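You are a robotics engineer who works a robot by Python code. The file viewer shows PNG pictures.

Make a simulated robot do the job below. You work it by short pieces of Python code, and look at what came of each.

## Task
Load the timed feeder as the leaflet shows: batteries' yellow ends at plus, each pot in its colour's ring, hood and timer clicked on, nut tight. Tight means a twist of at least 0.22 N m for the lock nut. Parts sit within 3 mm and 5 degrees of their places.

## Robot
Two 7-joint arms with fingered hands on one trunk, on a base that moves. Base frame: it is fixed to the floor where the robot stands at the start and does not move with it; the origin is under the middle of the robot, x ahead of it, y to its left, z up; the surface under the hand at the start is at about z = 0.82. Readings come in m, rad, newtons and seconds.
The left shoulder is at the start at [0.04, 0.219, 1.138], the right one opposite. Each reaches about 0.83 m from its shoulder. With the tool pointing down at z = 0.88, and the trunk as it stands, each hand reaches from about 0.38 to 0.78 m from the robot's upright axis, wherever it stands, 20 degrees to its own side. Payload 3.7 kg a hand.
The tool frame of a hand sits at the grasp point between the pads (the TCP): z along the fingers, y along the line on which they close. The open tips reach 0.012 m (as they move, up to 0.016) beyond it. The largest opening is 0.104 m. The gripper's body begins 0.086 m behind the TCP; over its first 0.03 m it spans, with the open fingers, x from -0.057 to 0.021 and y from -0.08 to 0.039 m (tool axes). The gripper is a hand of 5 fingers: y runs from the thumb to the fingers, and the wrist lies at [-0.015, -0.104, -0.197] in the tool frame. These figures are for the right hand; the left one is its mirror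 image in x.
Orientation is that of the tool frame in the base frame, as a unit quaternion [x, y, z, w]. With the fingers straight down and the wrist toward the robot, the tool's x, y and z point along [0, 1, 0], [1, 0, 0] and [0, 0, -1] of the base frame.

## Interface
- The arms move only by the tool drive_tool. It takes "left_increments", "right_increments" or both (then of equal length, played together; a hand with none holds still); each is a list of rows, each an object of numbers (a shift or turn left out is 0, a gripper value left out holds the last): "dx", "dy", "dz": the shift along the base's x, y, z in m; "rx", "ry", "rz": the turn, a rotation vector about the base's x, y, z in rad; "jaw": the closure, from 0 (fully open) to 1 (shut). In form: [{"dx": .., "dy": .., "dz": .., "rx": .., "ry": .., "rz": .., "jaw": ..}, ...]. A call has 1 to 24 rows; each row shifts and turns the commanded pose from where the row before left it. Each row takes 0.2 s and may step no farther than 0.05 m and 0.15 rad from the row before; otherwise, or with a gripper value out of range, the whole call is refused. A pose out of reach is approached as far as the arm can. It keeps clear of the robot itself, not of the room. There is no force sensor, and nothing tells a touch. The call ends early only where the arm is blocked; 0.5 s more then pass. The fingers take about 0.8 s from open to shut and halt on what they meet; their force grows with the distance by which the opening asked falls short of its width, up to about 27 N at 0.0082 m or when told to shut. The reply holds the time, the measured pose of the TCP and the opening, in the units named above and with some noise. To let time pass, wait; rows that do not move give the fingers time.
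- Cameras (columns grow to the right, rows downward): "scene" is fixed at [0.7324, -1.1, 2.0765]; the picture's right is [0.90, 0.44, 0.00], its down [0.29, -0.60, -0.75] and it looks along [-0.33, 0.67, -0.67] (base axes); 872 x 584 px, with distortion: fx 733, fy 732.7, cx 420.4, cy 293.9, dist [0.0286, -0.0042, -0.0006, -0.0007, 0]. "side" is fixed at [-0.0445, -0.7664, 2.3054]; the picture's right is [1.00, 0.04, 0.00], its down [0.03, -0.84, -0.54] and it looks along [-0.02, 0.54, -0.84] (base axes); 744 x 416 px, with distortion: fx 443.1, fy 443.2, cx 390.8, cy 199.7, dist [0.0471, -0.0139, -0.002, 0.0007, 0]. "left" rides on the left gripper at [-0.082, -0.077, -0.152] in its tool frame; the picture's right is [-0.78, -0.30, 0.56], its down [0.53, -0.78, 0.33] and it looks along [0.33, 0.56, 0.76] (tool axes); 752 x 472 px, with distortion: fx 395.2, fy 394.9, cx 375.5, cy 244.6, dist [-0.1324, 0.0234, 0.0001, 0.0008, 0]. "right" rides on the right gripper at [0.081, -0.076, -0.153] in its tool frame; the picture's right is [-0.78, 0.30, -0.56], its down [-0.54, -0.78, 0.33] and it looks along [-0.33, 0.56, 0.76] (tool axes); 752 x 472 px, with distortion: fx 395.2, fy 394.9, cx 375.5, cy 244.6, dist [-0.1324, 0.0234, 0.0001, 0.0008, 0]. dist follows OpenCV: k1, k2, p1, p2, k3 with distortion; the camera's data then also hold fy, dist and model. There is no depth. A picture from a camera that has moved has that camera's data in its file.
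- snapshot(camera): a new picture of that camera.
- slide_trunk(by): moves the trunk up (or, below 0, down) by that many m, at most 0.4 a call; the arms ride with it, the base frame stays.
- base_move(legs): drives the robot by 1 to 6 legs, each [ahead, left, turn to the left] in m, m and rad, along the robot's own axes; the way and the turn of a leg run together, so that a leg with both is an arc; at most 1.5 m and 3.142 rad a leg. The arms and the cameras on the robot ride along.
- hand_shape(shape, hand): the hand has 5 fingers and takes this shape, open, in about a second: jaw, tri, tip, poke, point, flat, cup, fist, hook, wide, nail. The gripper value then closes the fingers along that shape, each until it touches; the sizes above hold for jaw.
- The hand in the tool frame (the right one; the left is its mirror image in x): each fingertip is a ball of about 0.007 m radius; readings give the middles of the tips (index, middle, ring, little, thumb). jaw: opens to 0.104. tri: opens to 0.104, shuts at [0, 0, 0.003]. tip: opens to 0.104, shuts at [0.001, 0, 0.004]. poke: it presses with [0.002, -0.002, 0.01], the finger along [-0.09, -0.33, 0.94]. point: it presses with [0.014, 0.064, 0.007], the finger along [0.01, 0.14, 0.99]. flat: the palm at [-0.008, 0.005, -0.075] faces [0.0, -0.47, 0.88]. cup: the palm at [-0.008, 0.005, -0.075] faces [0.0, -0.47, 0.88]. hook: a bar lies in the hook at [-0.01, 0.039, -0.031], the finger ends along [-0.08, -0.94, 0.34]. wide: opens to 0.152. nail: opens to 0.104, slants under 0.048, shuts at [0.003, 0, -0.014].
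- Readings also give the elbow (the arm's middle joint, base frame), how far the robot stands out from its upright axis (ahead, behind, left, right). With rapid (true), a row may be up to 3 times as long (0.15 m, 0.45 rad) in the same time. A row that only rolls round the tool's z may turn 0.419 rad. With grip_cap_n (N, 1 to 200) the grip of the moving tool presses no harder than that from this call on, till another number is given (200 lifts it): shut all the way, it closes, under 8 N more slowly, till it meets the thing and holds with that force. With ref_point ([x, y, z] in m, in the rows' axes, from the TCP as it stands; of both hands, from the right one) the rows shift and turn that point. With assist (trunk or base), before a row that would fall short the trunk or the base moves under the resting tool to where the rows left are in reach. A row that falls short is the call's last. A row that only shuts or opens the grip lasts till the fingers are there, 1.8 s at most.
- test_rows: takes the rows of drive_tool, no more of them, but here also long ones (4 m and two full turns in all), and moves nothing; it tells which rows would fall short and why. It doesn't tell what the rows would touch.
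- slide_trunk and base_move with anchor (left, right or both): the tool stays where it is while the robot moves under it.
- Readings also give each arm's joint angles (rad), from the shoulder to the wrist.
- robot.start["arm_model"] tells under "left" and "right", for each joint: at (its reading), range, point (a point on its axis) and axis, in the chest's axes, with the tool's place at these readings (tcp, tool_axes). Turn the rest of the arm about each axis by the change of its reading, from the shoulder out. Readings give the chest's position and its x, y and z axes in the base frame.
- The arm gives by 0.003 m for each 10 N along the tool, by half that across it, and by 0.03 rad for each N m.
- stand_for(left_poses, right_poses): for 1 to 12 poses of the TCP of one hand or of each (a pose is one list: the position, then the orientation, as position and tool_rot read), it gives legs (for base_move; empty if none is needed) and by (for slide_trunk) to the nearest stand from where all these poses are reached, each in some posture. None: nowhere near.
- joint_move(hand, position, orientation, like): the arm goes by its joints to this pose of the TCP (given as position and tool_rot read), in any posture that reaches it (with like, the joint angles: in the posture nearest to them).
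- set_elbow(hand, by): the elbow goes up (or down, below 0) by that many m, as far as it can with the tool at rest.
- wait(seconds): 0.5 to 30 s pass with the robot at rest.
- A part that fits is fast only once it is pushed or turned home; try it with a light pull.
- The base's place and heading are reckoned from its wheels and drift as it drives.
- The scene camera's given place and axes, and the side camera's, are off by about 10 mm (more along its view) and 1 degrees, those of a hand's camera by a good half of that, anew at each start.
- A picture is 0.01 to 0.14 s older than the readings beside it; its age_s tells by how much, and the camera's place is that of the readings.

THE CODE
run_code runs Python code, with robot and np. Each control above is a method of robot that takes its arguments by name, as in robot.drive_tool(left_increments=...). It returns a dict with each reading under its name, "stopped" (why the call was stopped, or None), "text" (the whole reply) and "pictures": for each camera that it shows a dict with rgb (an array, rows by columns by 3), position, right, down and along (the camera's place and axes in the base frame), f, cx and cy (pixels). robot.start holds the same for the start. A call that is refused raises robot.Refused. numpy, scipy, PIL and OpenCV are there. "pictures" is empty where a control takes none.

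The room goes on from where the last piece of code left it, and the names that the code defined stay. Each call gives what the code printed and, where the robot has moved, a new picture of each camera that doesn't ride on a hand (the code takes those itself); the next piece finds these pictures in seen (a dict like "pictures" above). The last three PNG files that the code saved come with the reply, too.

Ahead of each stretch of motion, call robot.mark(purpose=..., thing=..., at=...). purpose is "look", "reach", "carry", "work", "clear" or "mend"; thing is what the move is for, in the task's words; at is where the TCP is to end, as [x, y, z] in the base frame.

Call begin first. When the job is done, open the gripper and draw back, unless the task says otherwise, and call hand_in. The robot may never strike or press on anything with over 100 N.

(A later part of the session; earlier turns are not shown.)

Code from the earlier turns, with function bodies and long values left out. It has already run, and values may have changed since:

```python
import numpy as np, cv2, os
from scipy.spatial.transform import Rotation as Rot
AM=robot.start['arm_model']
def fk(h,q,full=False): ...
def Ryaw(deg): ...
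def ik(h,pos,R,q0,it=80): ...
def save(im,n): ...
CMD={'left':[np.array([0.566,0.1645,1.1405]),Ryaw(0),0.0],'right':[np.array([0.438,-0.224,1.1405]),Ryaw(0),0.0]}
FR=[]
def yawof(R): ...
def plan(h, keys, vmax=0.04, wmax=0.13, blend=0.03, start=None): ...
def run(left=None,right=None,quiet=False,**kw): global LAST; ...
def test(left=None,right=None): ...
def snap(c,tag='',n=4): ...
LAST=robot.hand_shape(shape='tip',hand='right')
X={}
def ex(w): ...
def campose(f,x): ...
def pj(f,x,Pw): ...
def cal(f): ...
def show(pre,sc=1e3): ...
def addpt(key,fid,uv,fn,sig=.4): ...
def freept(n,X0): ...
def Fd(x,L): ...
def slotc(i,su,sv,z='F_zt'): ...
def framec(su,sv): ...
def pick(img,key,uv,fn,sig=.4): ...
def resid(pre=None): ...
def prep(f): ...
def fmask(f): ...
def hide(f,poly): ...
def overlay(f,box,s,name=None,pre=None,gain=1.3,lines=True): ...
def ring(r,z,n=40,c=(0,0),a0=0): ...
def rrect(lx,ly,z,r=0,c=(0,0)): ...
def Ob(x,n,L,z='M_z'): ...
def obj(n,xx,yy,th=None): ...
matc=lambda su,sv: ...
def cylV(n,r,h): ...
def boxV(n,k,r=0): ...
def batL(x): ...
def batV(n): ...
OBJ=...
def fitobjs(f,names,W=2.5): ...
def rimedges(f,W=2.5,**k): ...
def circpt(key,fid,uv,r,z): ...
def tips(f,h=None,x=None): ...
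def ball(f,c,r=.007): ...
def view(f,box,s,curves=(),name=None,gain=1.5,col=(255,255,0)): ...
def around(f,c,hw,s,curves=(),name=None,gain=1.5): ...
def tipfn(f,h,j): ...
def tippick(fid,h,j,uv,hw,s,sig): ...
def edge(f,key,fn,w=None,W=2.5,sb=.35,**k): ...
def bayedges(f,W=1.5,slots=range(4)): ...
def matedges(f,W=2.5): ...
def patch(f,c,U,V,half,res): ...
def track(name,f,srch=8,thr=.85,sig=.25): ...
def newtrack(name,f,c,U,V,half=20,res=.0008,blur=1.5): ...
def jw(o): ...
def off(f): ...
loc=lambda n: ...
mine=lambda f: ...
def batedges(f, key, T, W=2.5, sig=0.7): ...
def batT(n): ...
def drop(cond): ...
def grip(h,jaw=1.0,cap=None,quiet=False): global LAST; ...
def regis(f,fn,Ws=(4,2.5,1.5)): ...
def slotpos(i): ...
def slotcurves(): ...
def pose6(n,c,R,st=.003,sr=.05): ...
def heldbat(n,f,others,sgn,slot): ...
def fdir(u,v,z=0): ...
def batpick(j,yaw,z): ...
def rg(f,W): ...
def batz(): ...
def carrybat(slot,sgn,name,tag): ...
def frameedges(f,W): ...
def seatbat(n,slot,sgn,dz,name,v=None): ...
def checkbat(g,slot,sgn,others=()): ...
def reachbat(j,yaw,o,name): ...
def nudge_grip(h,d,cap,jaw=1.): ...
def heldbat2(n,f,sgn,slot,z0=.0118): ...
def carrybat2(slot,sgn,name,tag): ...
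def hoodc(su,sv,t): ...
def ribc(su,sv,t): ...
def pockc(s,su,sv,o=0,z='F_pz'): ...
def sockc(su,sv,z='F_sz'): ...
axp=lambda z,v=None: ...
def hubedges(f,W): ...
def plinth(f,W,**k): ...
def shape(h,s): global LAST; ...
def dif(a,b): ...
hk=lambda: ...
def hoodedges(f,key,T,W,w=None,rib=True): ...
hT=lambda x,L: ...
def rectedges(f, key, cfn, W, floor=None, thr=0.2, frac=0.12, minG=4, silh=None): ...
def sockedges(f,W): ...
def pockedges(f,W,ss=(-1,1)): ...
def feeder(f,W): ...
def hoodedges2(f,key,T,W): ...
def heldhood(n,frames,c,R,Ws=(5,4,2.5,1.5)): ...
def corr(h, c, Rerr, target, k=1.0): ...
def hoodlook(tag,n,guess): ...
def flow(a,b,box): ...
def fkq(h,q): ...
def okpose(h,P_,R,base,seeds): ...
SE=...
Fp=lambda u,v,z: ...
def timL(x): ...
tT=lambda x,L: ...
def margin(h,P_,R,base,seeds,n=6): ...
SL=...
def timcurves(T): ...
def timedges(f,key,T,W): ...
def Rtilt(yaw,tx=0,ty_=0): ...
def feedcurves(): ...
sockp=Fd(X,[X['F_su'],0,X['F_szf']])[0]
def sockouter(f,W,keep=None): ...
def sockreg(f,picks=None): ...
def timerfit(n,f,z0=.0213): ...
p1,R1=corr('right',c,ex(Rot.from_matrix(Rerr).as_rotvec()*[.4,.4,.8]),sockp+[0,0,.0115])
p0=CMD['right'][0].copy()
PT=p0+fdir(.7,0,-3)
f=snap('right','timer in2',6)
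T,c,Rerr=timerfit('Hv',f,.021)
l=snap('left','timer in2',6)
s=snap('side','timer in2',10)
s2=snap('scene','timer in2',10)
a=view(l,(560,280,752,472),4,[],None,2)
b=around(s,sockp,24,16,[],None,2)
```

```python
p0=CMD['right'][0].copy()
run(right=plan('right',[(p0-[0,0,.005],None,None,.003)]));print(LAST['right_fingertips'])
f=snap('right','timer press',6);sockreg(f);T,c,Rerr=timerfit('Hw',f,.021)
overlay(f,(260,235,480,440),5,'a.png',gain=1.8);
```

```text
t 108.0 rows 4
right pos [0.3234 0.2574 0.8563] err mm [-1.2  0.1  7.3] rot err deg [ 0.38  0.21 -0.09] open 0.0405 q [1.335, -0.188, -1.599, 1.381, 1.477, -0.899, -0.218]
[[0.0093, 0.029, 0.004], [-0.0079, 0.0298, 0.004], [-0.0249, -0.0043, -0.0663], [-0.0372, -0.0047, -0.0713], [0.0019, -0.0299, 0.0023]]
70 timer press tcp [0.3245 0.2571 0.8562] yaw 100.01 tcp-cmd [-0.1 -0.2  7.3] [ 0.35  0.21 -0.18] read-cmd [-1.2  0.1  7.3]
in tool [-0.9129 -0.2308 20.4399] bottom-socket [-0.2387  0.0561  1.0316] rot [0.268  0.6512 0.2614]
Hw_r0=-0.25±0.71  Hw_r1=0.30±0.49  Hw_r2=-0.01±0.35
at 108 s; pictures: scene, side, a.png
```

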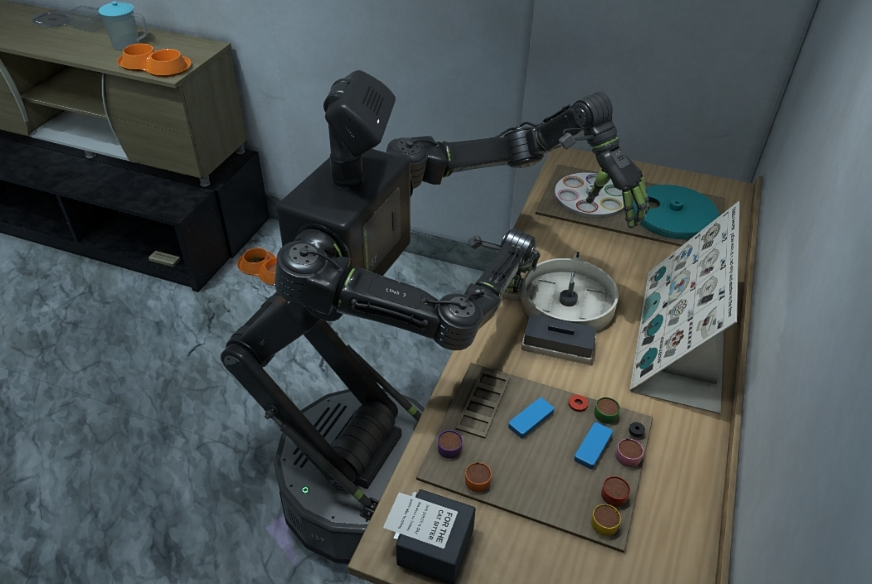

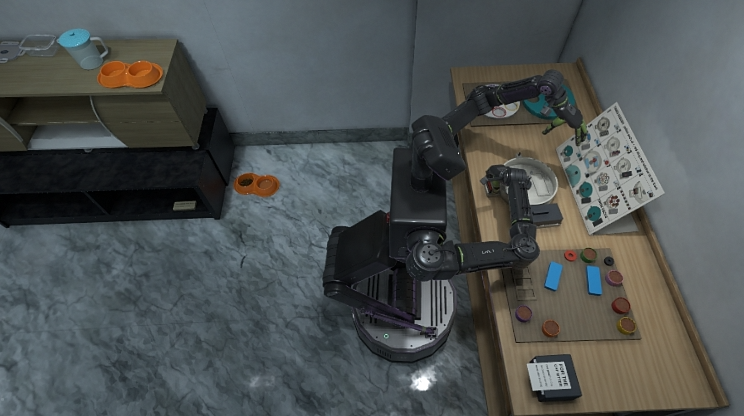

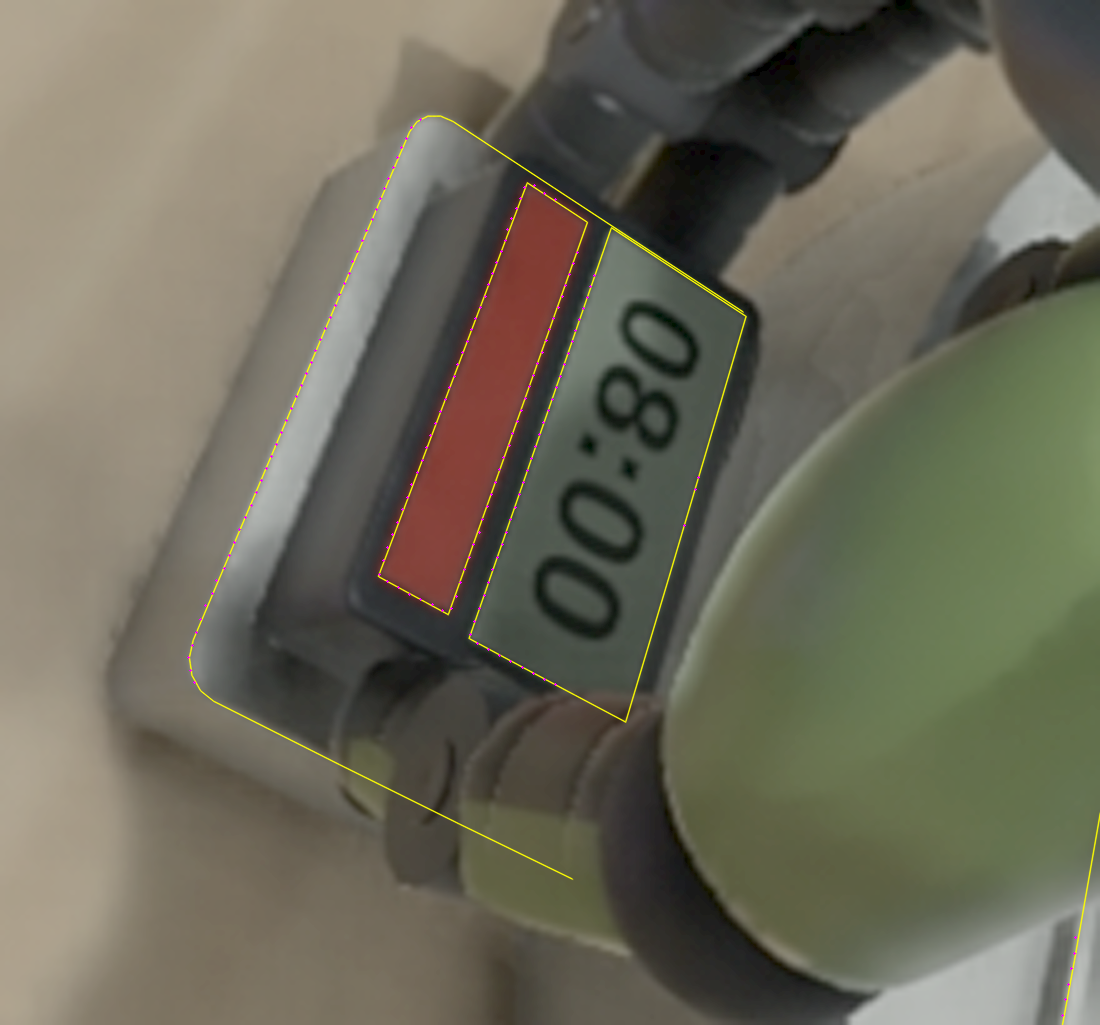

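```python
p0=CMD['right'][0].copy()
run(right=plan('right',[(p0-[0,0,.003],None,None,.003)]))
f=snap('right','timer press2',6);sockreg(f);T,c,Rerr=timerfit('Hx',f,.021)
print('socket corner moved',flow(FR[70],f,(290,340,318,385)))
overlay(f,(260,235,480,440),5,'a.png',gain=1.8);
```

```text
t 108.8 rows 3
right pos [0.3236 0.2576 0.8559] err mm [-1.   0.3  9.9] rot err deg [ 0.72  0.24 -0.09] open 0.0406 q [1.333, -0.19, -1.599, 1.375, 1.478, -0.899, -0.223]
71 timer press2 tcp [0.3245 0.257  0.856 ] yaw 100.02 tcp-cmd [-0.1 -0.3 10. ] [ 0.55  0.22 -0.16] read-cmd [-1.   0.3  9.9]
in tool [-0.9822 -0.0994 20.2804] bottom-socket [-0.1276  0.1627  0.9446] rot [0.6059 0.5296 0.4148]
Hx_r0=-0.09±0.73  Hx_r1=0.23±0.64  Hx_r2=0.12±0.35
socket corner moved (array([0.2317, 0.0831], dtype=float32), 0.995)
at 109 s; pictures: scene, side, a.png
```

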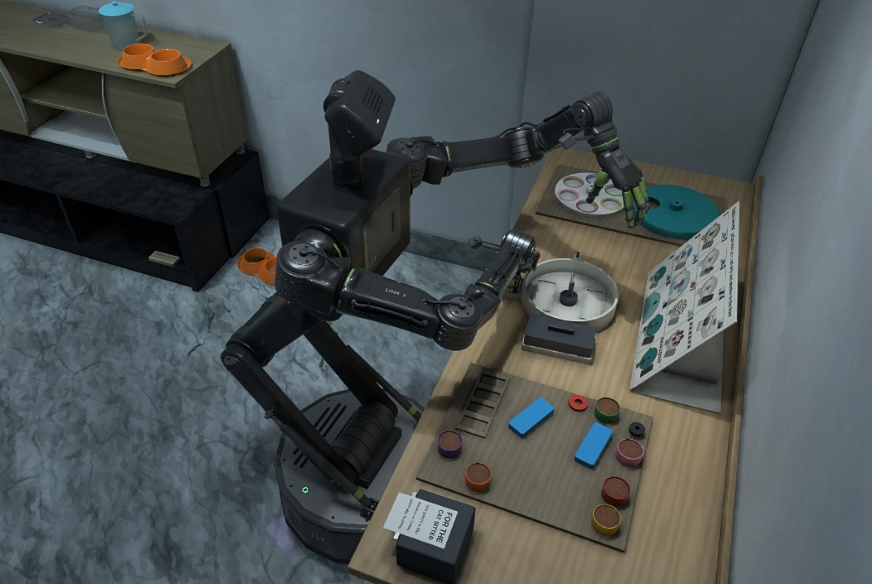

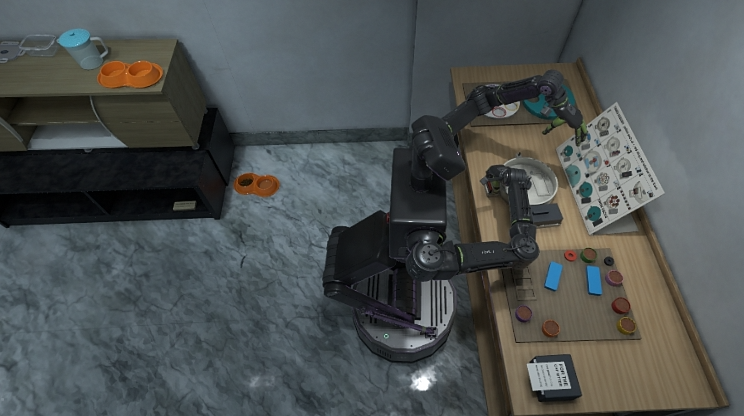

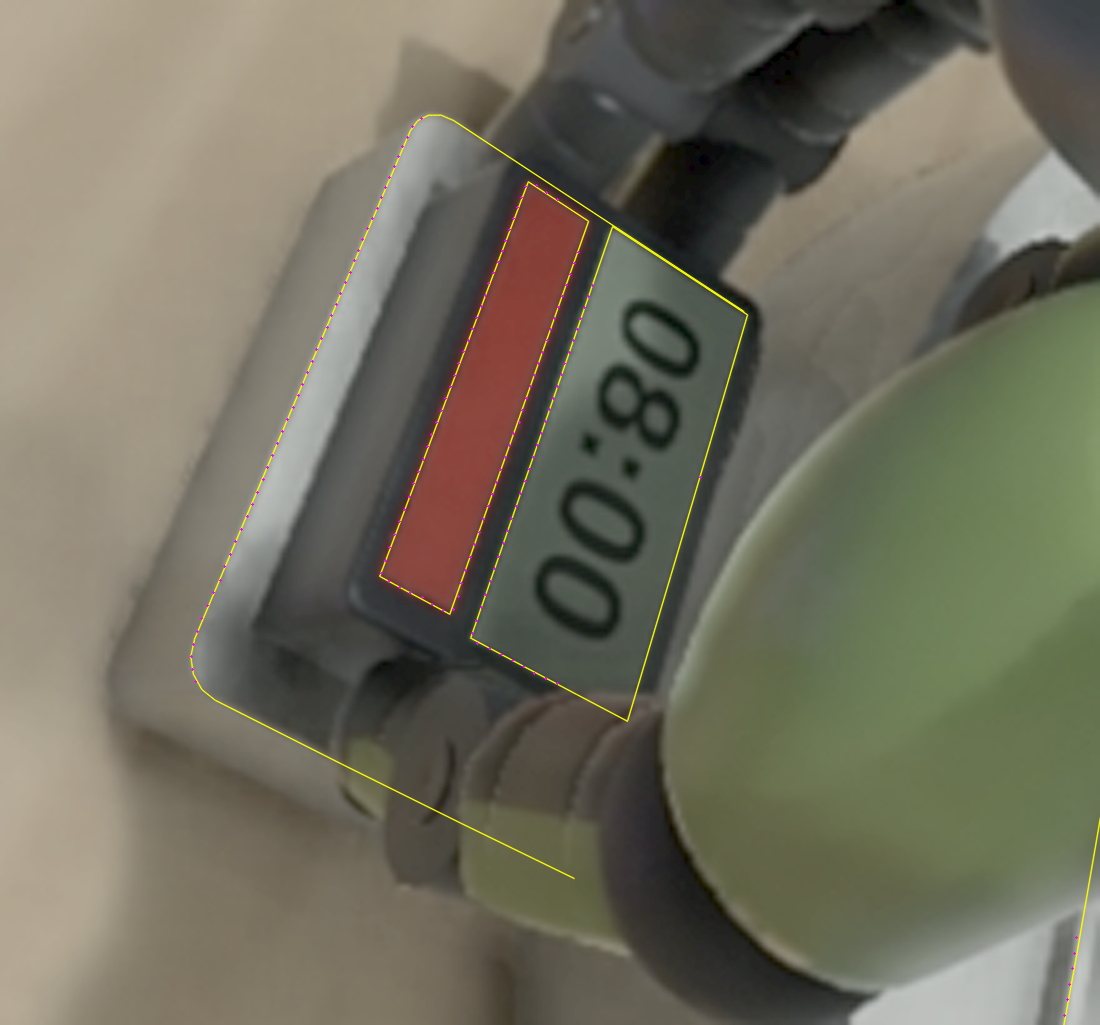

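```python
p0=CMD['right'][0].copy()
run(right=plan('right',[(np.r_[p0[:2],.857],None,None,.005)]))
f=snap('right','timer pull',6);sockreg(f);T,c,Rerr=timerfit('Hy',f,.021)
print('socket corner moved',flow(FR[71],f,(290,340,318,385)),'timer moved',flow(FR[71],f,(340,290,400,360)))
```

```text
t 109.9 rows 4
right pos [0.324  0.2573 0.8577] err mm [-0.6  0.   0.7] rot err deg [ 0.03  0.29 -0.09] open 0.0405 q [1.339, -0.187, -1.595, 1.388, 1.477, -0.909, -0.213]
72 timer pull tcp [0.3246 0.2567 0.8572] yaw 100.05 tcp-cmd [ 0.1 -0.6  0.2] [ 0.03  0.31 -0.14] read-cmd [-0.6  0.   0.7]
in tool [-0.6718 -0.1346 21.0474] bottom-socket [-0.4426 -0.3096  1.4166] rot [0.0492 0.7126 0.1685]
Hy_r0=-0.15±0.69  Hy_r1=0.23±0.39  Hy_r2=-0.15±0.33
socket corner moved (array([-1.0076, -0.8592], dtype=float32), 0.984) timer moved (array([-1.3718, -0.0385], dtype=float32), 0.985)
at 110 s; pictures: scene, side
```

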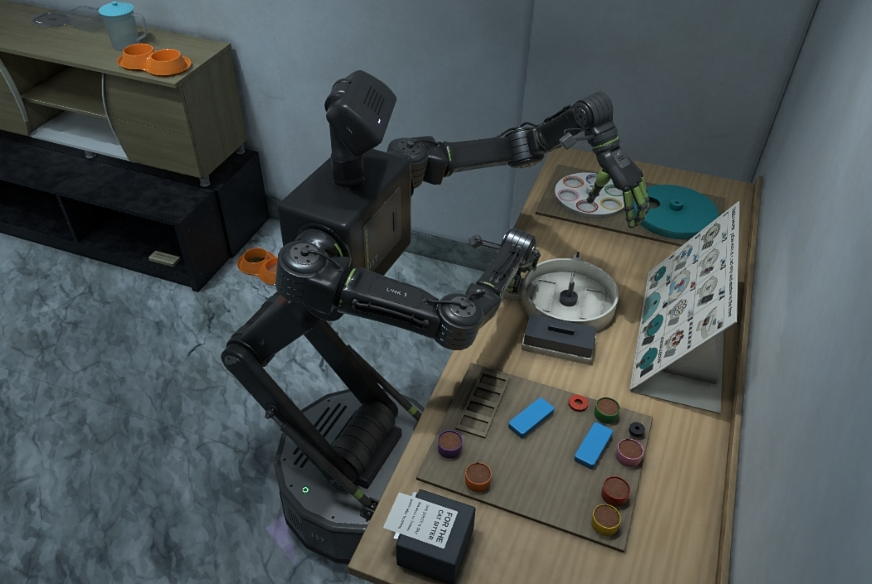

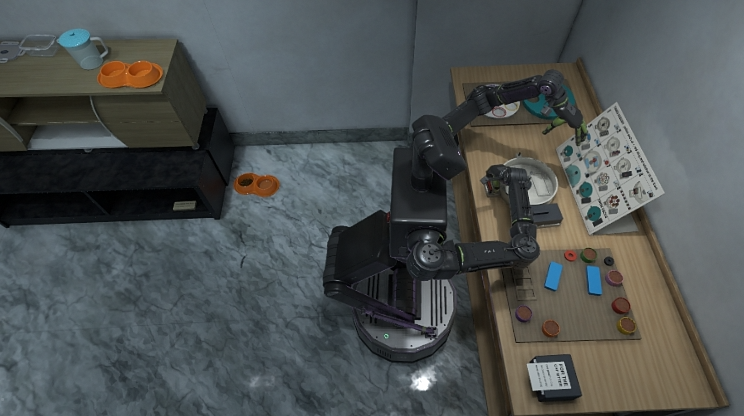

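```python
import inspect
from PIL import Image
a=robot.snapshot(camera='scene')['pictures']['scene']['rgb']
Image.fromarray(a).resize((1744,1168),Image.LANCZOS).save('sc.png')
b=robot.snapshot(camera='left')['pictures']['left']['rgb']
Image.fromarray(b).resize((1504,944),Image.LANCZOS).save('l.png')
c=robot.snapshot(camera='right')['pictures']['right']['rgb']
Image.fromarray(c).resize((1504,944),Image.LANCZOS).save('r.png')
```

```text
at 110 s; pictures: sc.png, l.png, r.png
```

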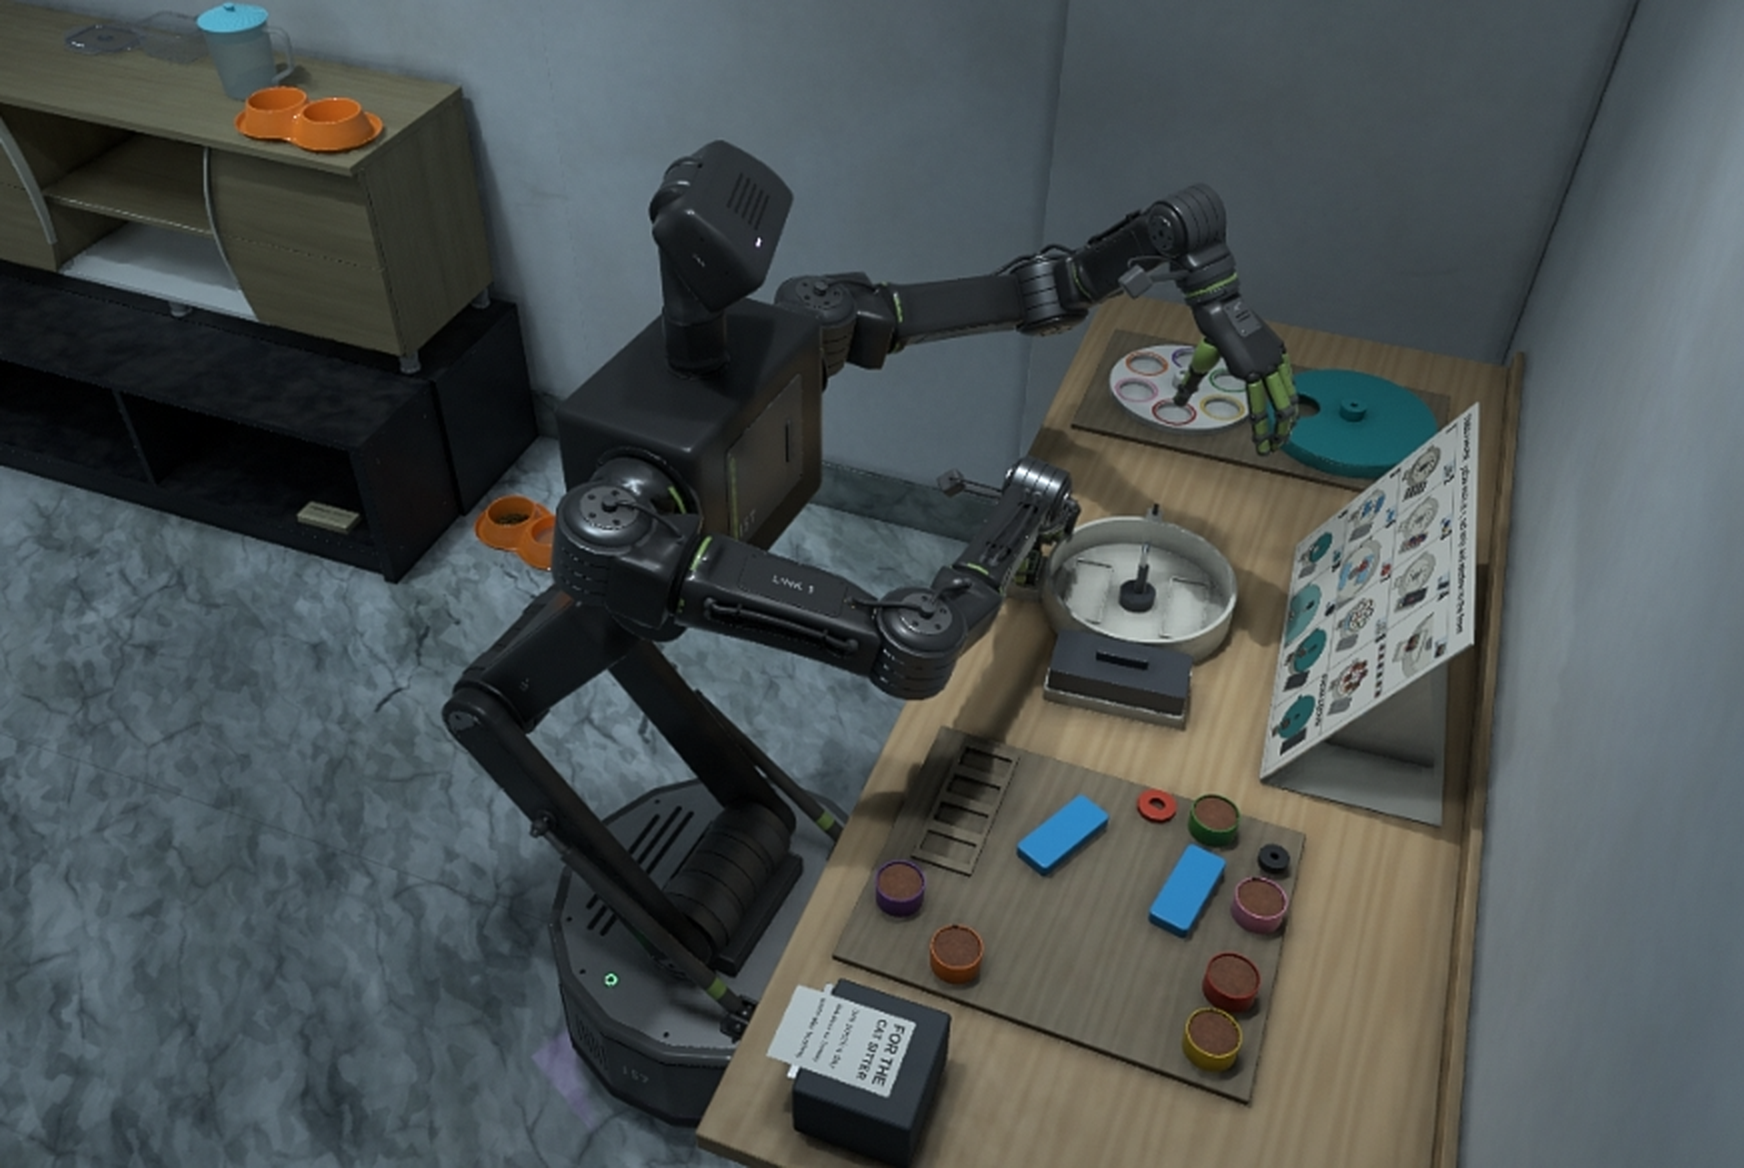

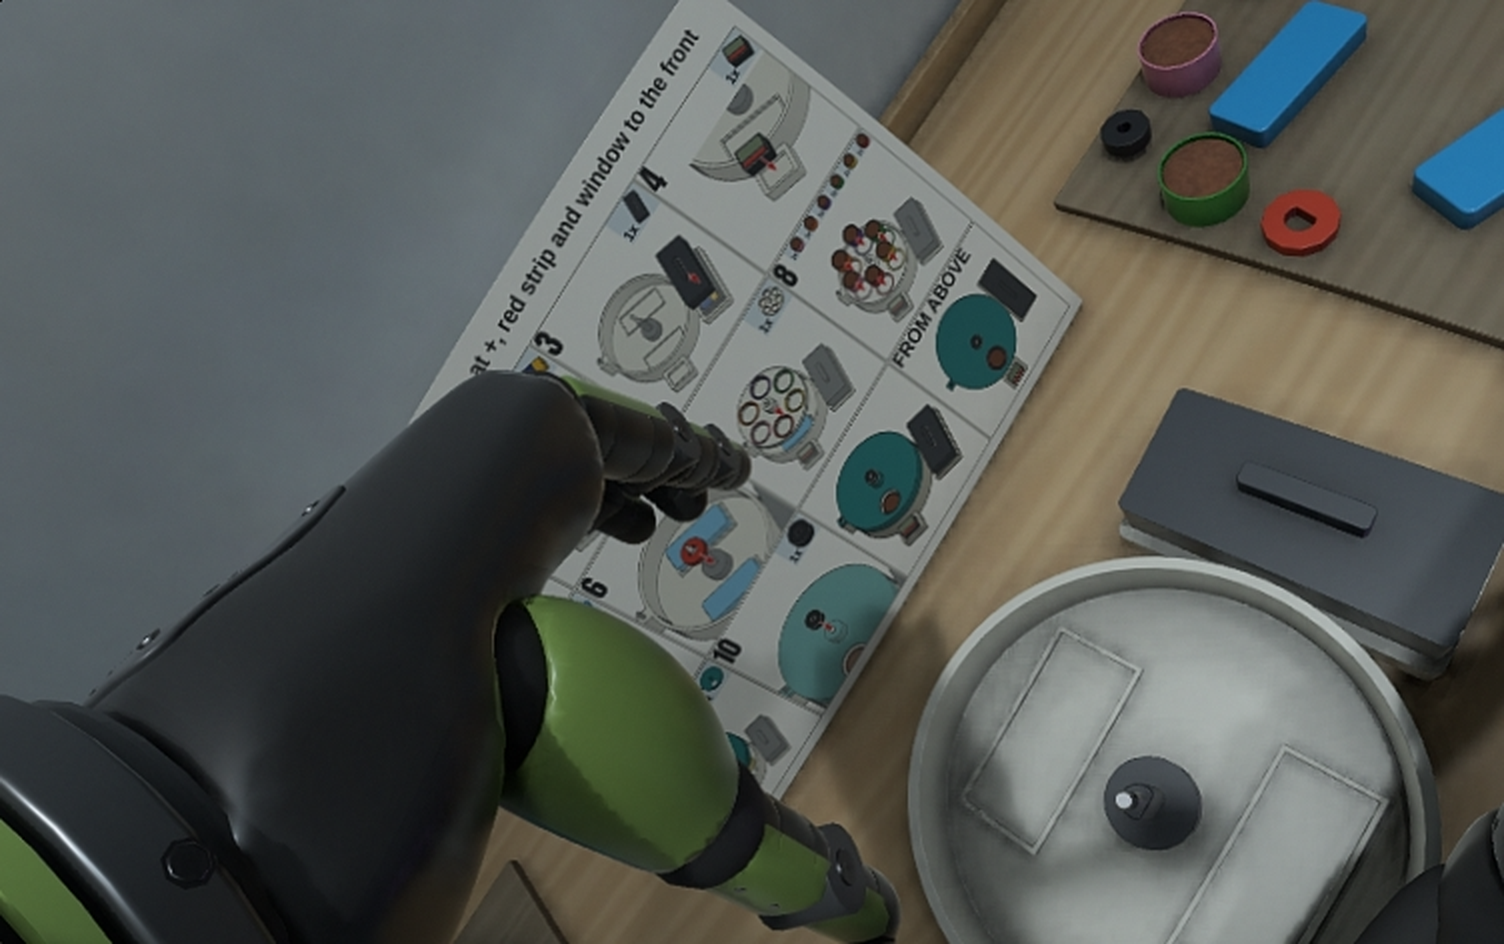

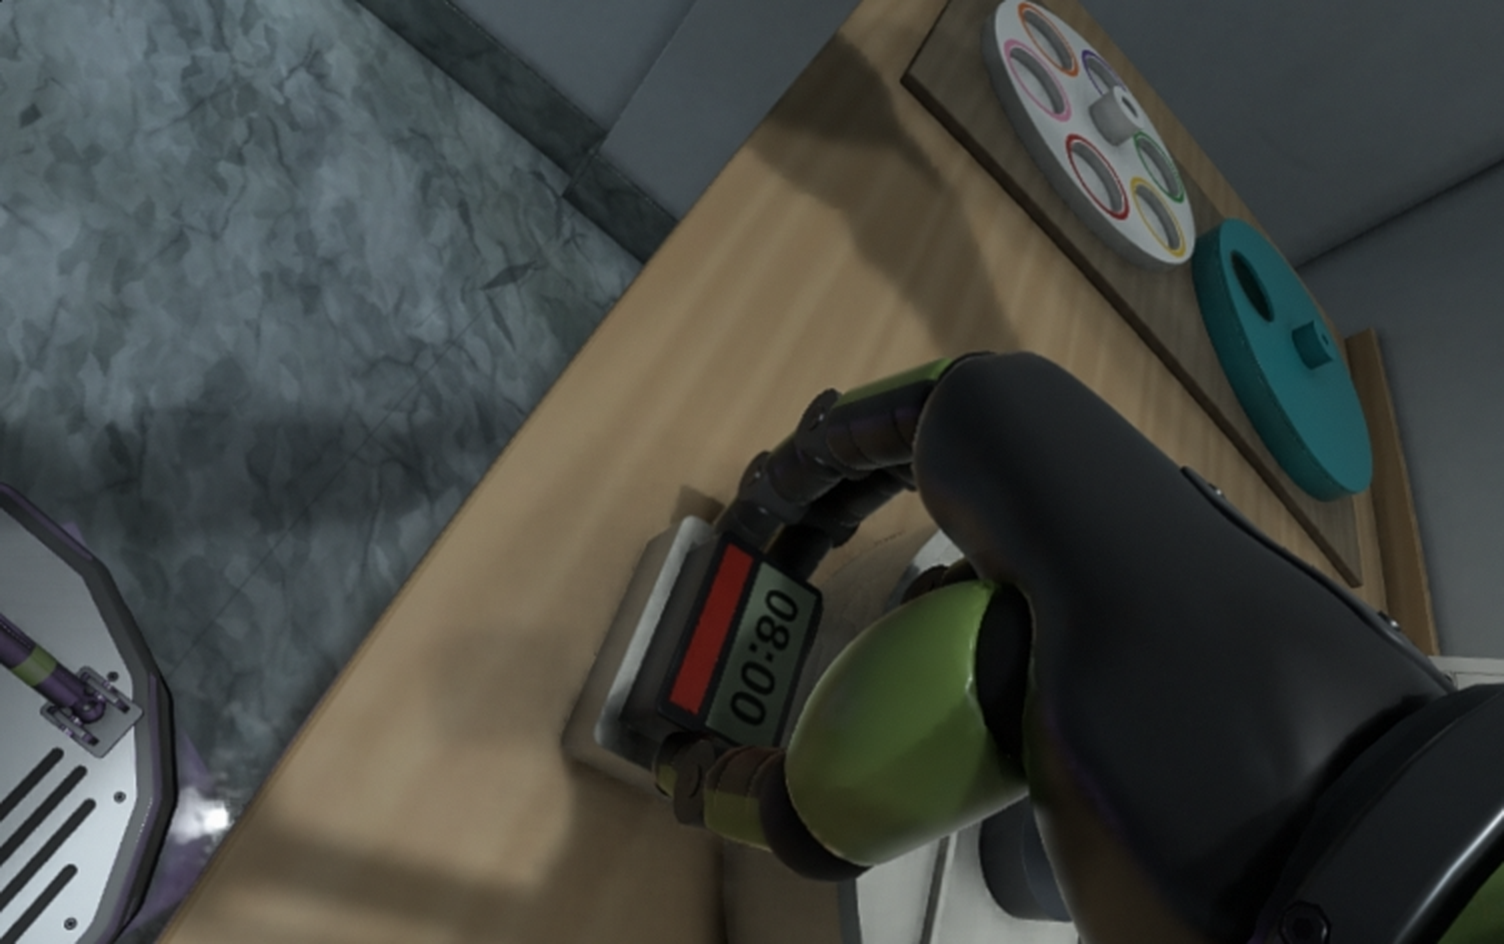

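```python
fa=snap('right','timer pull a')
robot.mark(purpose='work',thing='timer',at=[0.3246,0.2573,0.8582])
p,R,j=CMD['right']
r=run(right=[(p+[0,0,.0012],R,1.0)])
fb=snap('right','timer pull b')
print('timer',flow(fa,fb,(335,275,405,365)))
print('socket',flow(fa,fb,(283,300,318,390)))
print('hand',flow(fa,fb,(420,300,520,420)))
```

```text
t 110.3 rows 1
right pos [0.3236 0.2571 0.8578] err mm [-1.  -0.2 -0.4] rot err deg [0.03 0.29 0.03] open 0.0406 q [1.337, -0.187, -1.595, 1.386, 1.478, -0.909, -0.218]
timer (array([0.9259, 0.2527], dtype=float32), 0.99)
socket (array([0.9813, 0.1064], dtype=float32), 0.991)
hand (array([-0.0588,  0.0735], dtype=float32), 0.999)
at 110 s; pictures: scene, side
```

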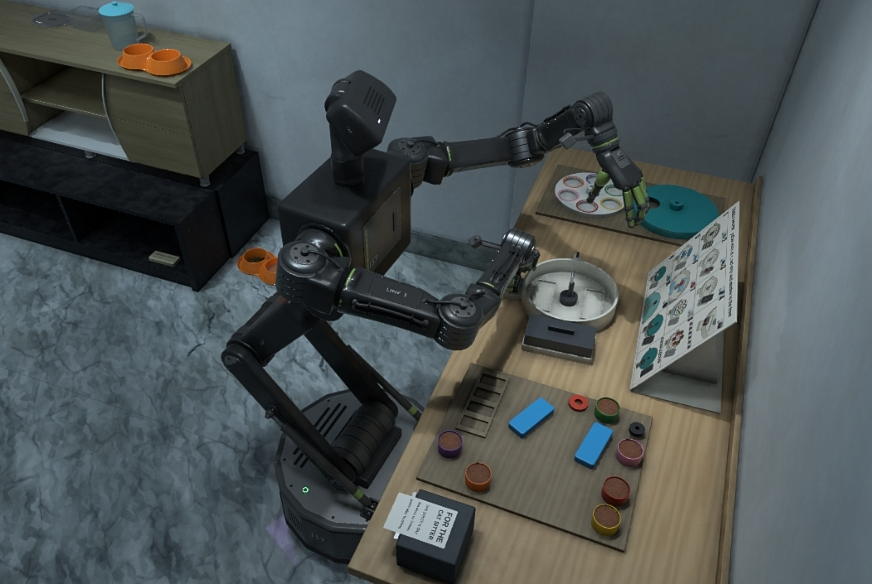

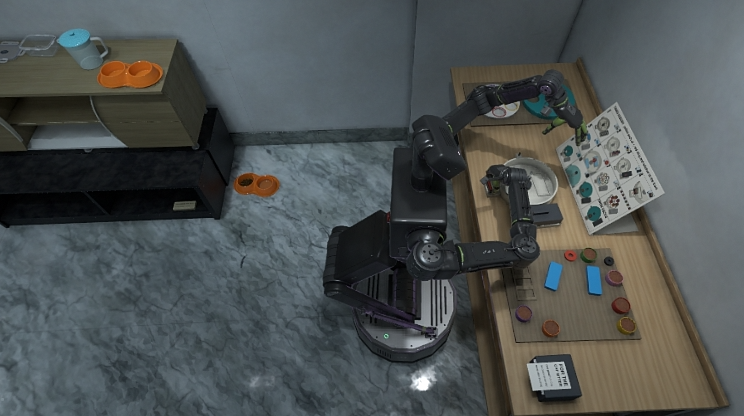

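```python
B0=(0,0,0,1.138);BB=(-0.005,0.20,28,1.138)
print(SE,SL)
for nm,P_,y in [('ice1',(0.514,-0.114,0.842),159),('ice1',(0.514,-0.114,0.842),-21),('ice1up',(0.514,-0.114,0.97),159),('ice2',(0.651,-0.123,0.842),173),('ice2',(0.651,-0.123,0.842),-7),
   ('far',Fp(.0608,.03,.84),189.8),('far',Fp(.0608,.02,.84),9.8),('near',Fp(-.0608,-.03,.84),9.8),('far up',Fp(.0608,.03,.96),189.8)]:
    print(nm,np.round(P_,3),y,[margin('right',P_,Ryaw(y),b,SE) for b in (B0,BB)])
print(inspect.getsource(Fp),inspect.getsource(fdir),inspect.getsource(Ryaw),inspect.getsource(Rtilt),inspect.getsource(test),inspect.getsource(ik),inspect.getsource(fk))
print(AM['right']['range'])
show('ice');show('wash');show('nut')
```

```text
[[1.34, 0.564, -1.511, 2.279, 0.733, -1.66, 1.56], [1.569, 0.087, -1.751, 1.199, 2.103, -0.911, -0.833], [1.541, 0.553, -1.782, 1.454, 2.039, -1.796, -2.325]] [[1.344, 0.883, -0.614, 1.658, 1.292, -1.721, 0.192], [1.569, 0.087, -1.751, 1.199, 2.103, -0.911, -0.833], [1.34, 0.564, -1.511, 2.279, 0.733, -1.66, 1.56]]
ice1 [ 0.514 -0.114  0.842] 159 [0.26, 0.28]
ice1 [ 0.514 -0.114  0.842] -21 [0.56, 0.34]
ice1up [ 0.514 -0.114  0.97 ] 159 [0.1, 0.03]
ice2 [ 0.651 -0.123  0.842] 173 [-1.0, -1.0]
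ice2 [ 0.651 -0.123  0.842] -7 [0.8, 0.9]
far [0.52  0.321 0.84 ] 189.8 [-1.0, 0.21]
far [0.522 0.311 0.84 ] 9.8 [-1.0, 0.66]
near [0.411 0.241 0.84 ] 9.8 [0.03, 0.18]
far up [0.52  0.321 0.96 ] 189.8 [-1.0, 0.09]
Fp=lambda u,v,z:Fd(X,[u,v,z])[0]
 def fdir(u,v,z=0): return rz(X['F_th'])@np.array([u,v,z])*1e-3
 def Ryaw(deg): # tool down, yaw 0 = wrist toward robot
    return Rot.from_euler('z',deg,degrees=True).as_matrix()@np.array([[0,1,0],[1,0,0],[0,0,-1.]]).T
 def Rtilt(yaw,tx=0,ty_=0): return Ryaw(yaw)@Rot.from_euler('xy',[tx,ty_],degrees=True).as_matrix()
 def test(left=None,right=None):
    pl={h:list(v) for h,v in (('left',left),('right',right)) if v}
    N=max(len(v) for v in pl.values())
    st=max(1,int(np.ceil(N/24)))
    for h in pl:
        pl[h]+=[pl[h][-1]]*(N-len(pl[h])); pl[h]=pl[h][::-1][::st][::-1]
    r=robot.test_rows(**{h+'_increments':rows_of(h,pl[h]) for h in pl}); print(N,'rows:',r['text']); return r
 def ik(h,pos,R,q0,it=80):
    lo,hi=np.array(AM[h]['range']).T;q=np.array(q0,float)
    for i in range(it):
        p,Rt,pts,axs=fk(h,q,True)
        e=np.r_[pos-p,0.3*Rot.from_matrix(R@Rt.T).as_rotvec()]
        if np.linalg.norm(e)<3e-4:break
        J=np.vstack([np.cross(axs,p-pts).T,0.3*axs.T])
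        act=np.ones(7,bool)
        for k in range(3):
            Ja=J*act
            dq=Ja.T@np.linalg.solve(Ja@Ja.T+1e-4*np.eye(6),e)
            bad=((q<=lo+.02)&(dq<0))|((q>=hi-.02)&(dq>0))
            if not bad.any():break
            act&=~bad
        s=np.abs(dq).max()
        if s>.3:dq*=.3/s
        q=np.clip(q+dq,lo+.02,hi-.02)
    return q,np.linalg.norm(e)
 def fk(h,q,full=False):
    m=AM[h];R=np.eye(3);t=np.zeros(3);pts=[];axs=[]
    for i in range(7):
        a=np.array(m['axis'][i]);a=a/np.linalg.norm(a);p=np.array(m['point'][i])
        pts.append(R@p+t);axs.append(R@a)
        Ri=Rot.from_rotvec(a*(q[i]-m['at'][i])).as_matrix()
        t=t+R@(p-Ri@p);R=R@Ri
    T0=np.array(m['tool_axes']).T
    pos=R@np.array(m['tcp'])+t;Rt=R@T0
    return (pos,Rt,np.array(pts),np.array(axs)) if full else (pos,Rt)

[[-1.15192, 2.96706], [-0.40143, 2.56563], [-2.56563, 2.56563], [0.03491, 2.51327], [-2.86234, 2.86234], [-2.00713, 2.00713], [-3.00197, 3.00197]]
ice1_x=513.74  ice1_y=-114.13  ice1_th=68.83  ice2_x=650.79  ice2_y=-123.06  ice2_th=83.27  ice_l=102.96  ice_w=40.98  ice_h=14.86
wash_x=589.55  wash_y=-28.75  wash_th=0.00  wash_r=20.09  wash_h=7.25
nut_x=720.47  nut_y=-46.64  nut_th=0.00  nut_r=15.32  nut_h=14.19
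at 110 s; pictures: none, as the robot has not moved
```

```python
th=X['ice1_th'];yw=np.degrees(th)+90
c1=np.array([X['ice1_x'],X['ice1_y'],0])
g1=c1+0.022*np.array([np.cos(th),np.sin(th),0])
print(g1,yw)
p,R,j=CMD['right']
st=[p,R,jw(.058)]
pl=plan('right',[(p+[0,0,.03],None,None,.02),(p+[0.0,-0.01,.095],None,None),((g1[0]-.02,g1[1]+.05,0.95),yw-5,None,.048),((g1[0],g1[1],0.90),yw,None,.03),((g1[0],g1[1],0.875),yw,None,.02)],start=st)
for q in pl: print(np.round(q[0],3),round(yawof(q[1]),1))
test(right=pl)
```

```text
[ 0.5217 -0.0936  0.    ] 158.82841602430693
[0.325 0.257 0.864] 100.2
[0.325 0.257 0.883] 100.2
[0.325 0.253 0.914] 100.2
[0.329 0.241 0.945] 101.6
[0.348 0.209 0.953] 107.3
[0.372 0.169 0.952] 114.5
[0.396 0.13  0.952] 121.8
[0.42  0.091 0.951] 129.1
[0.444 0.051 0.951] 136.3
[0.468 0.012 0.951] 143.6
[ 0.491 -0.027  0.949] 150.6
[ 0.506 -0.055  0.938] 154.9
[ 0.514 -0.075  0.918] 157.0
[ 0.52  -0.09   0.898] 158.5
[ 0.522 -0.094  0.881] 158.8
[ 0.522 -0.094  0.875] 158.8
16 rows: every row is in reach
right fingertips at the last pose, as now bent (base frame): [[0.492, -0.092, 0.872], [0.499, -0.076, 0.872], [0.535, -0.073, 0.942], [0.541, -0.062, 0.947], [0.55, -0.106, 0.873]]
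at 110 s; pictures: scene, side
```

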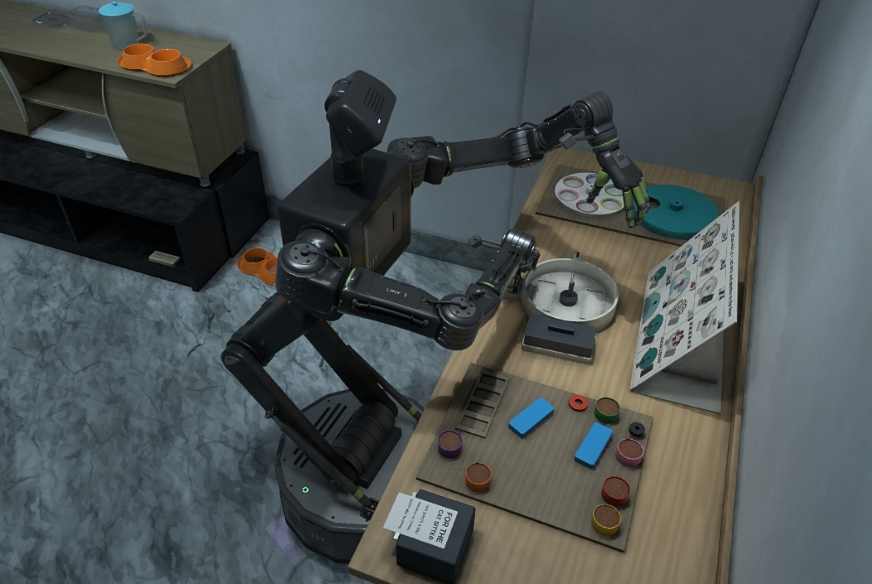

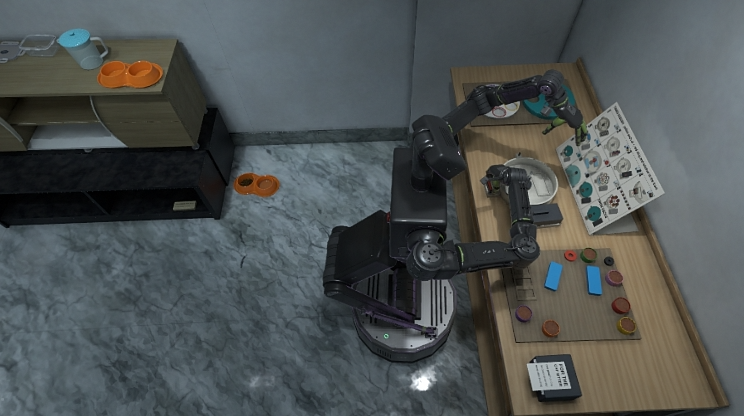

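```python
robot.mark(purpose='clear',thing='timer',at=[0.325,0.245,0.95])
grip('right',jw(.058))
run(right=pl[:4],quiet=True) if False else None
robot.mark(purpose='reach',thing='ice pack',at=[float(g1[0]),float(g1[1]),0.845])
r=run(right=pl)
f=snap('right','ice1 hover')
view(f,(0,0,752,472),2,[OBJ['ice1'][0](X)] ,'r.png')
```

```text
right pos [0.325  0.2548 0.8599] err mm [ 0.4 -2.5  1.7] rot err deg [ 0.04  0.17 -0.2 ] open 0.0597 q [1.342, -0.187, -1.593, 1.386, 1.478, -0.911, -0.215]
tips [0.0079, 0.037, 0.0043] [-0.0083, 0.0369, 0.004] [-0.0002, -0.0378, 0.0042]
t 115.8 rows 16
right pos [ 0.5211 -0.0954  0.8771] err mm [-0.6 -1.8  2.1] rot err deg [-0.16  0.03 -0.11] open 0.059 q [1.417, 0.127, -1.414, 0.621, 1.878, -1.932, -2.199]
at 116 s; pictures: scene, side, r.png
```

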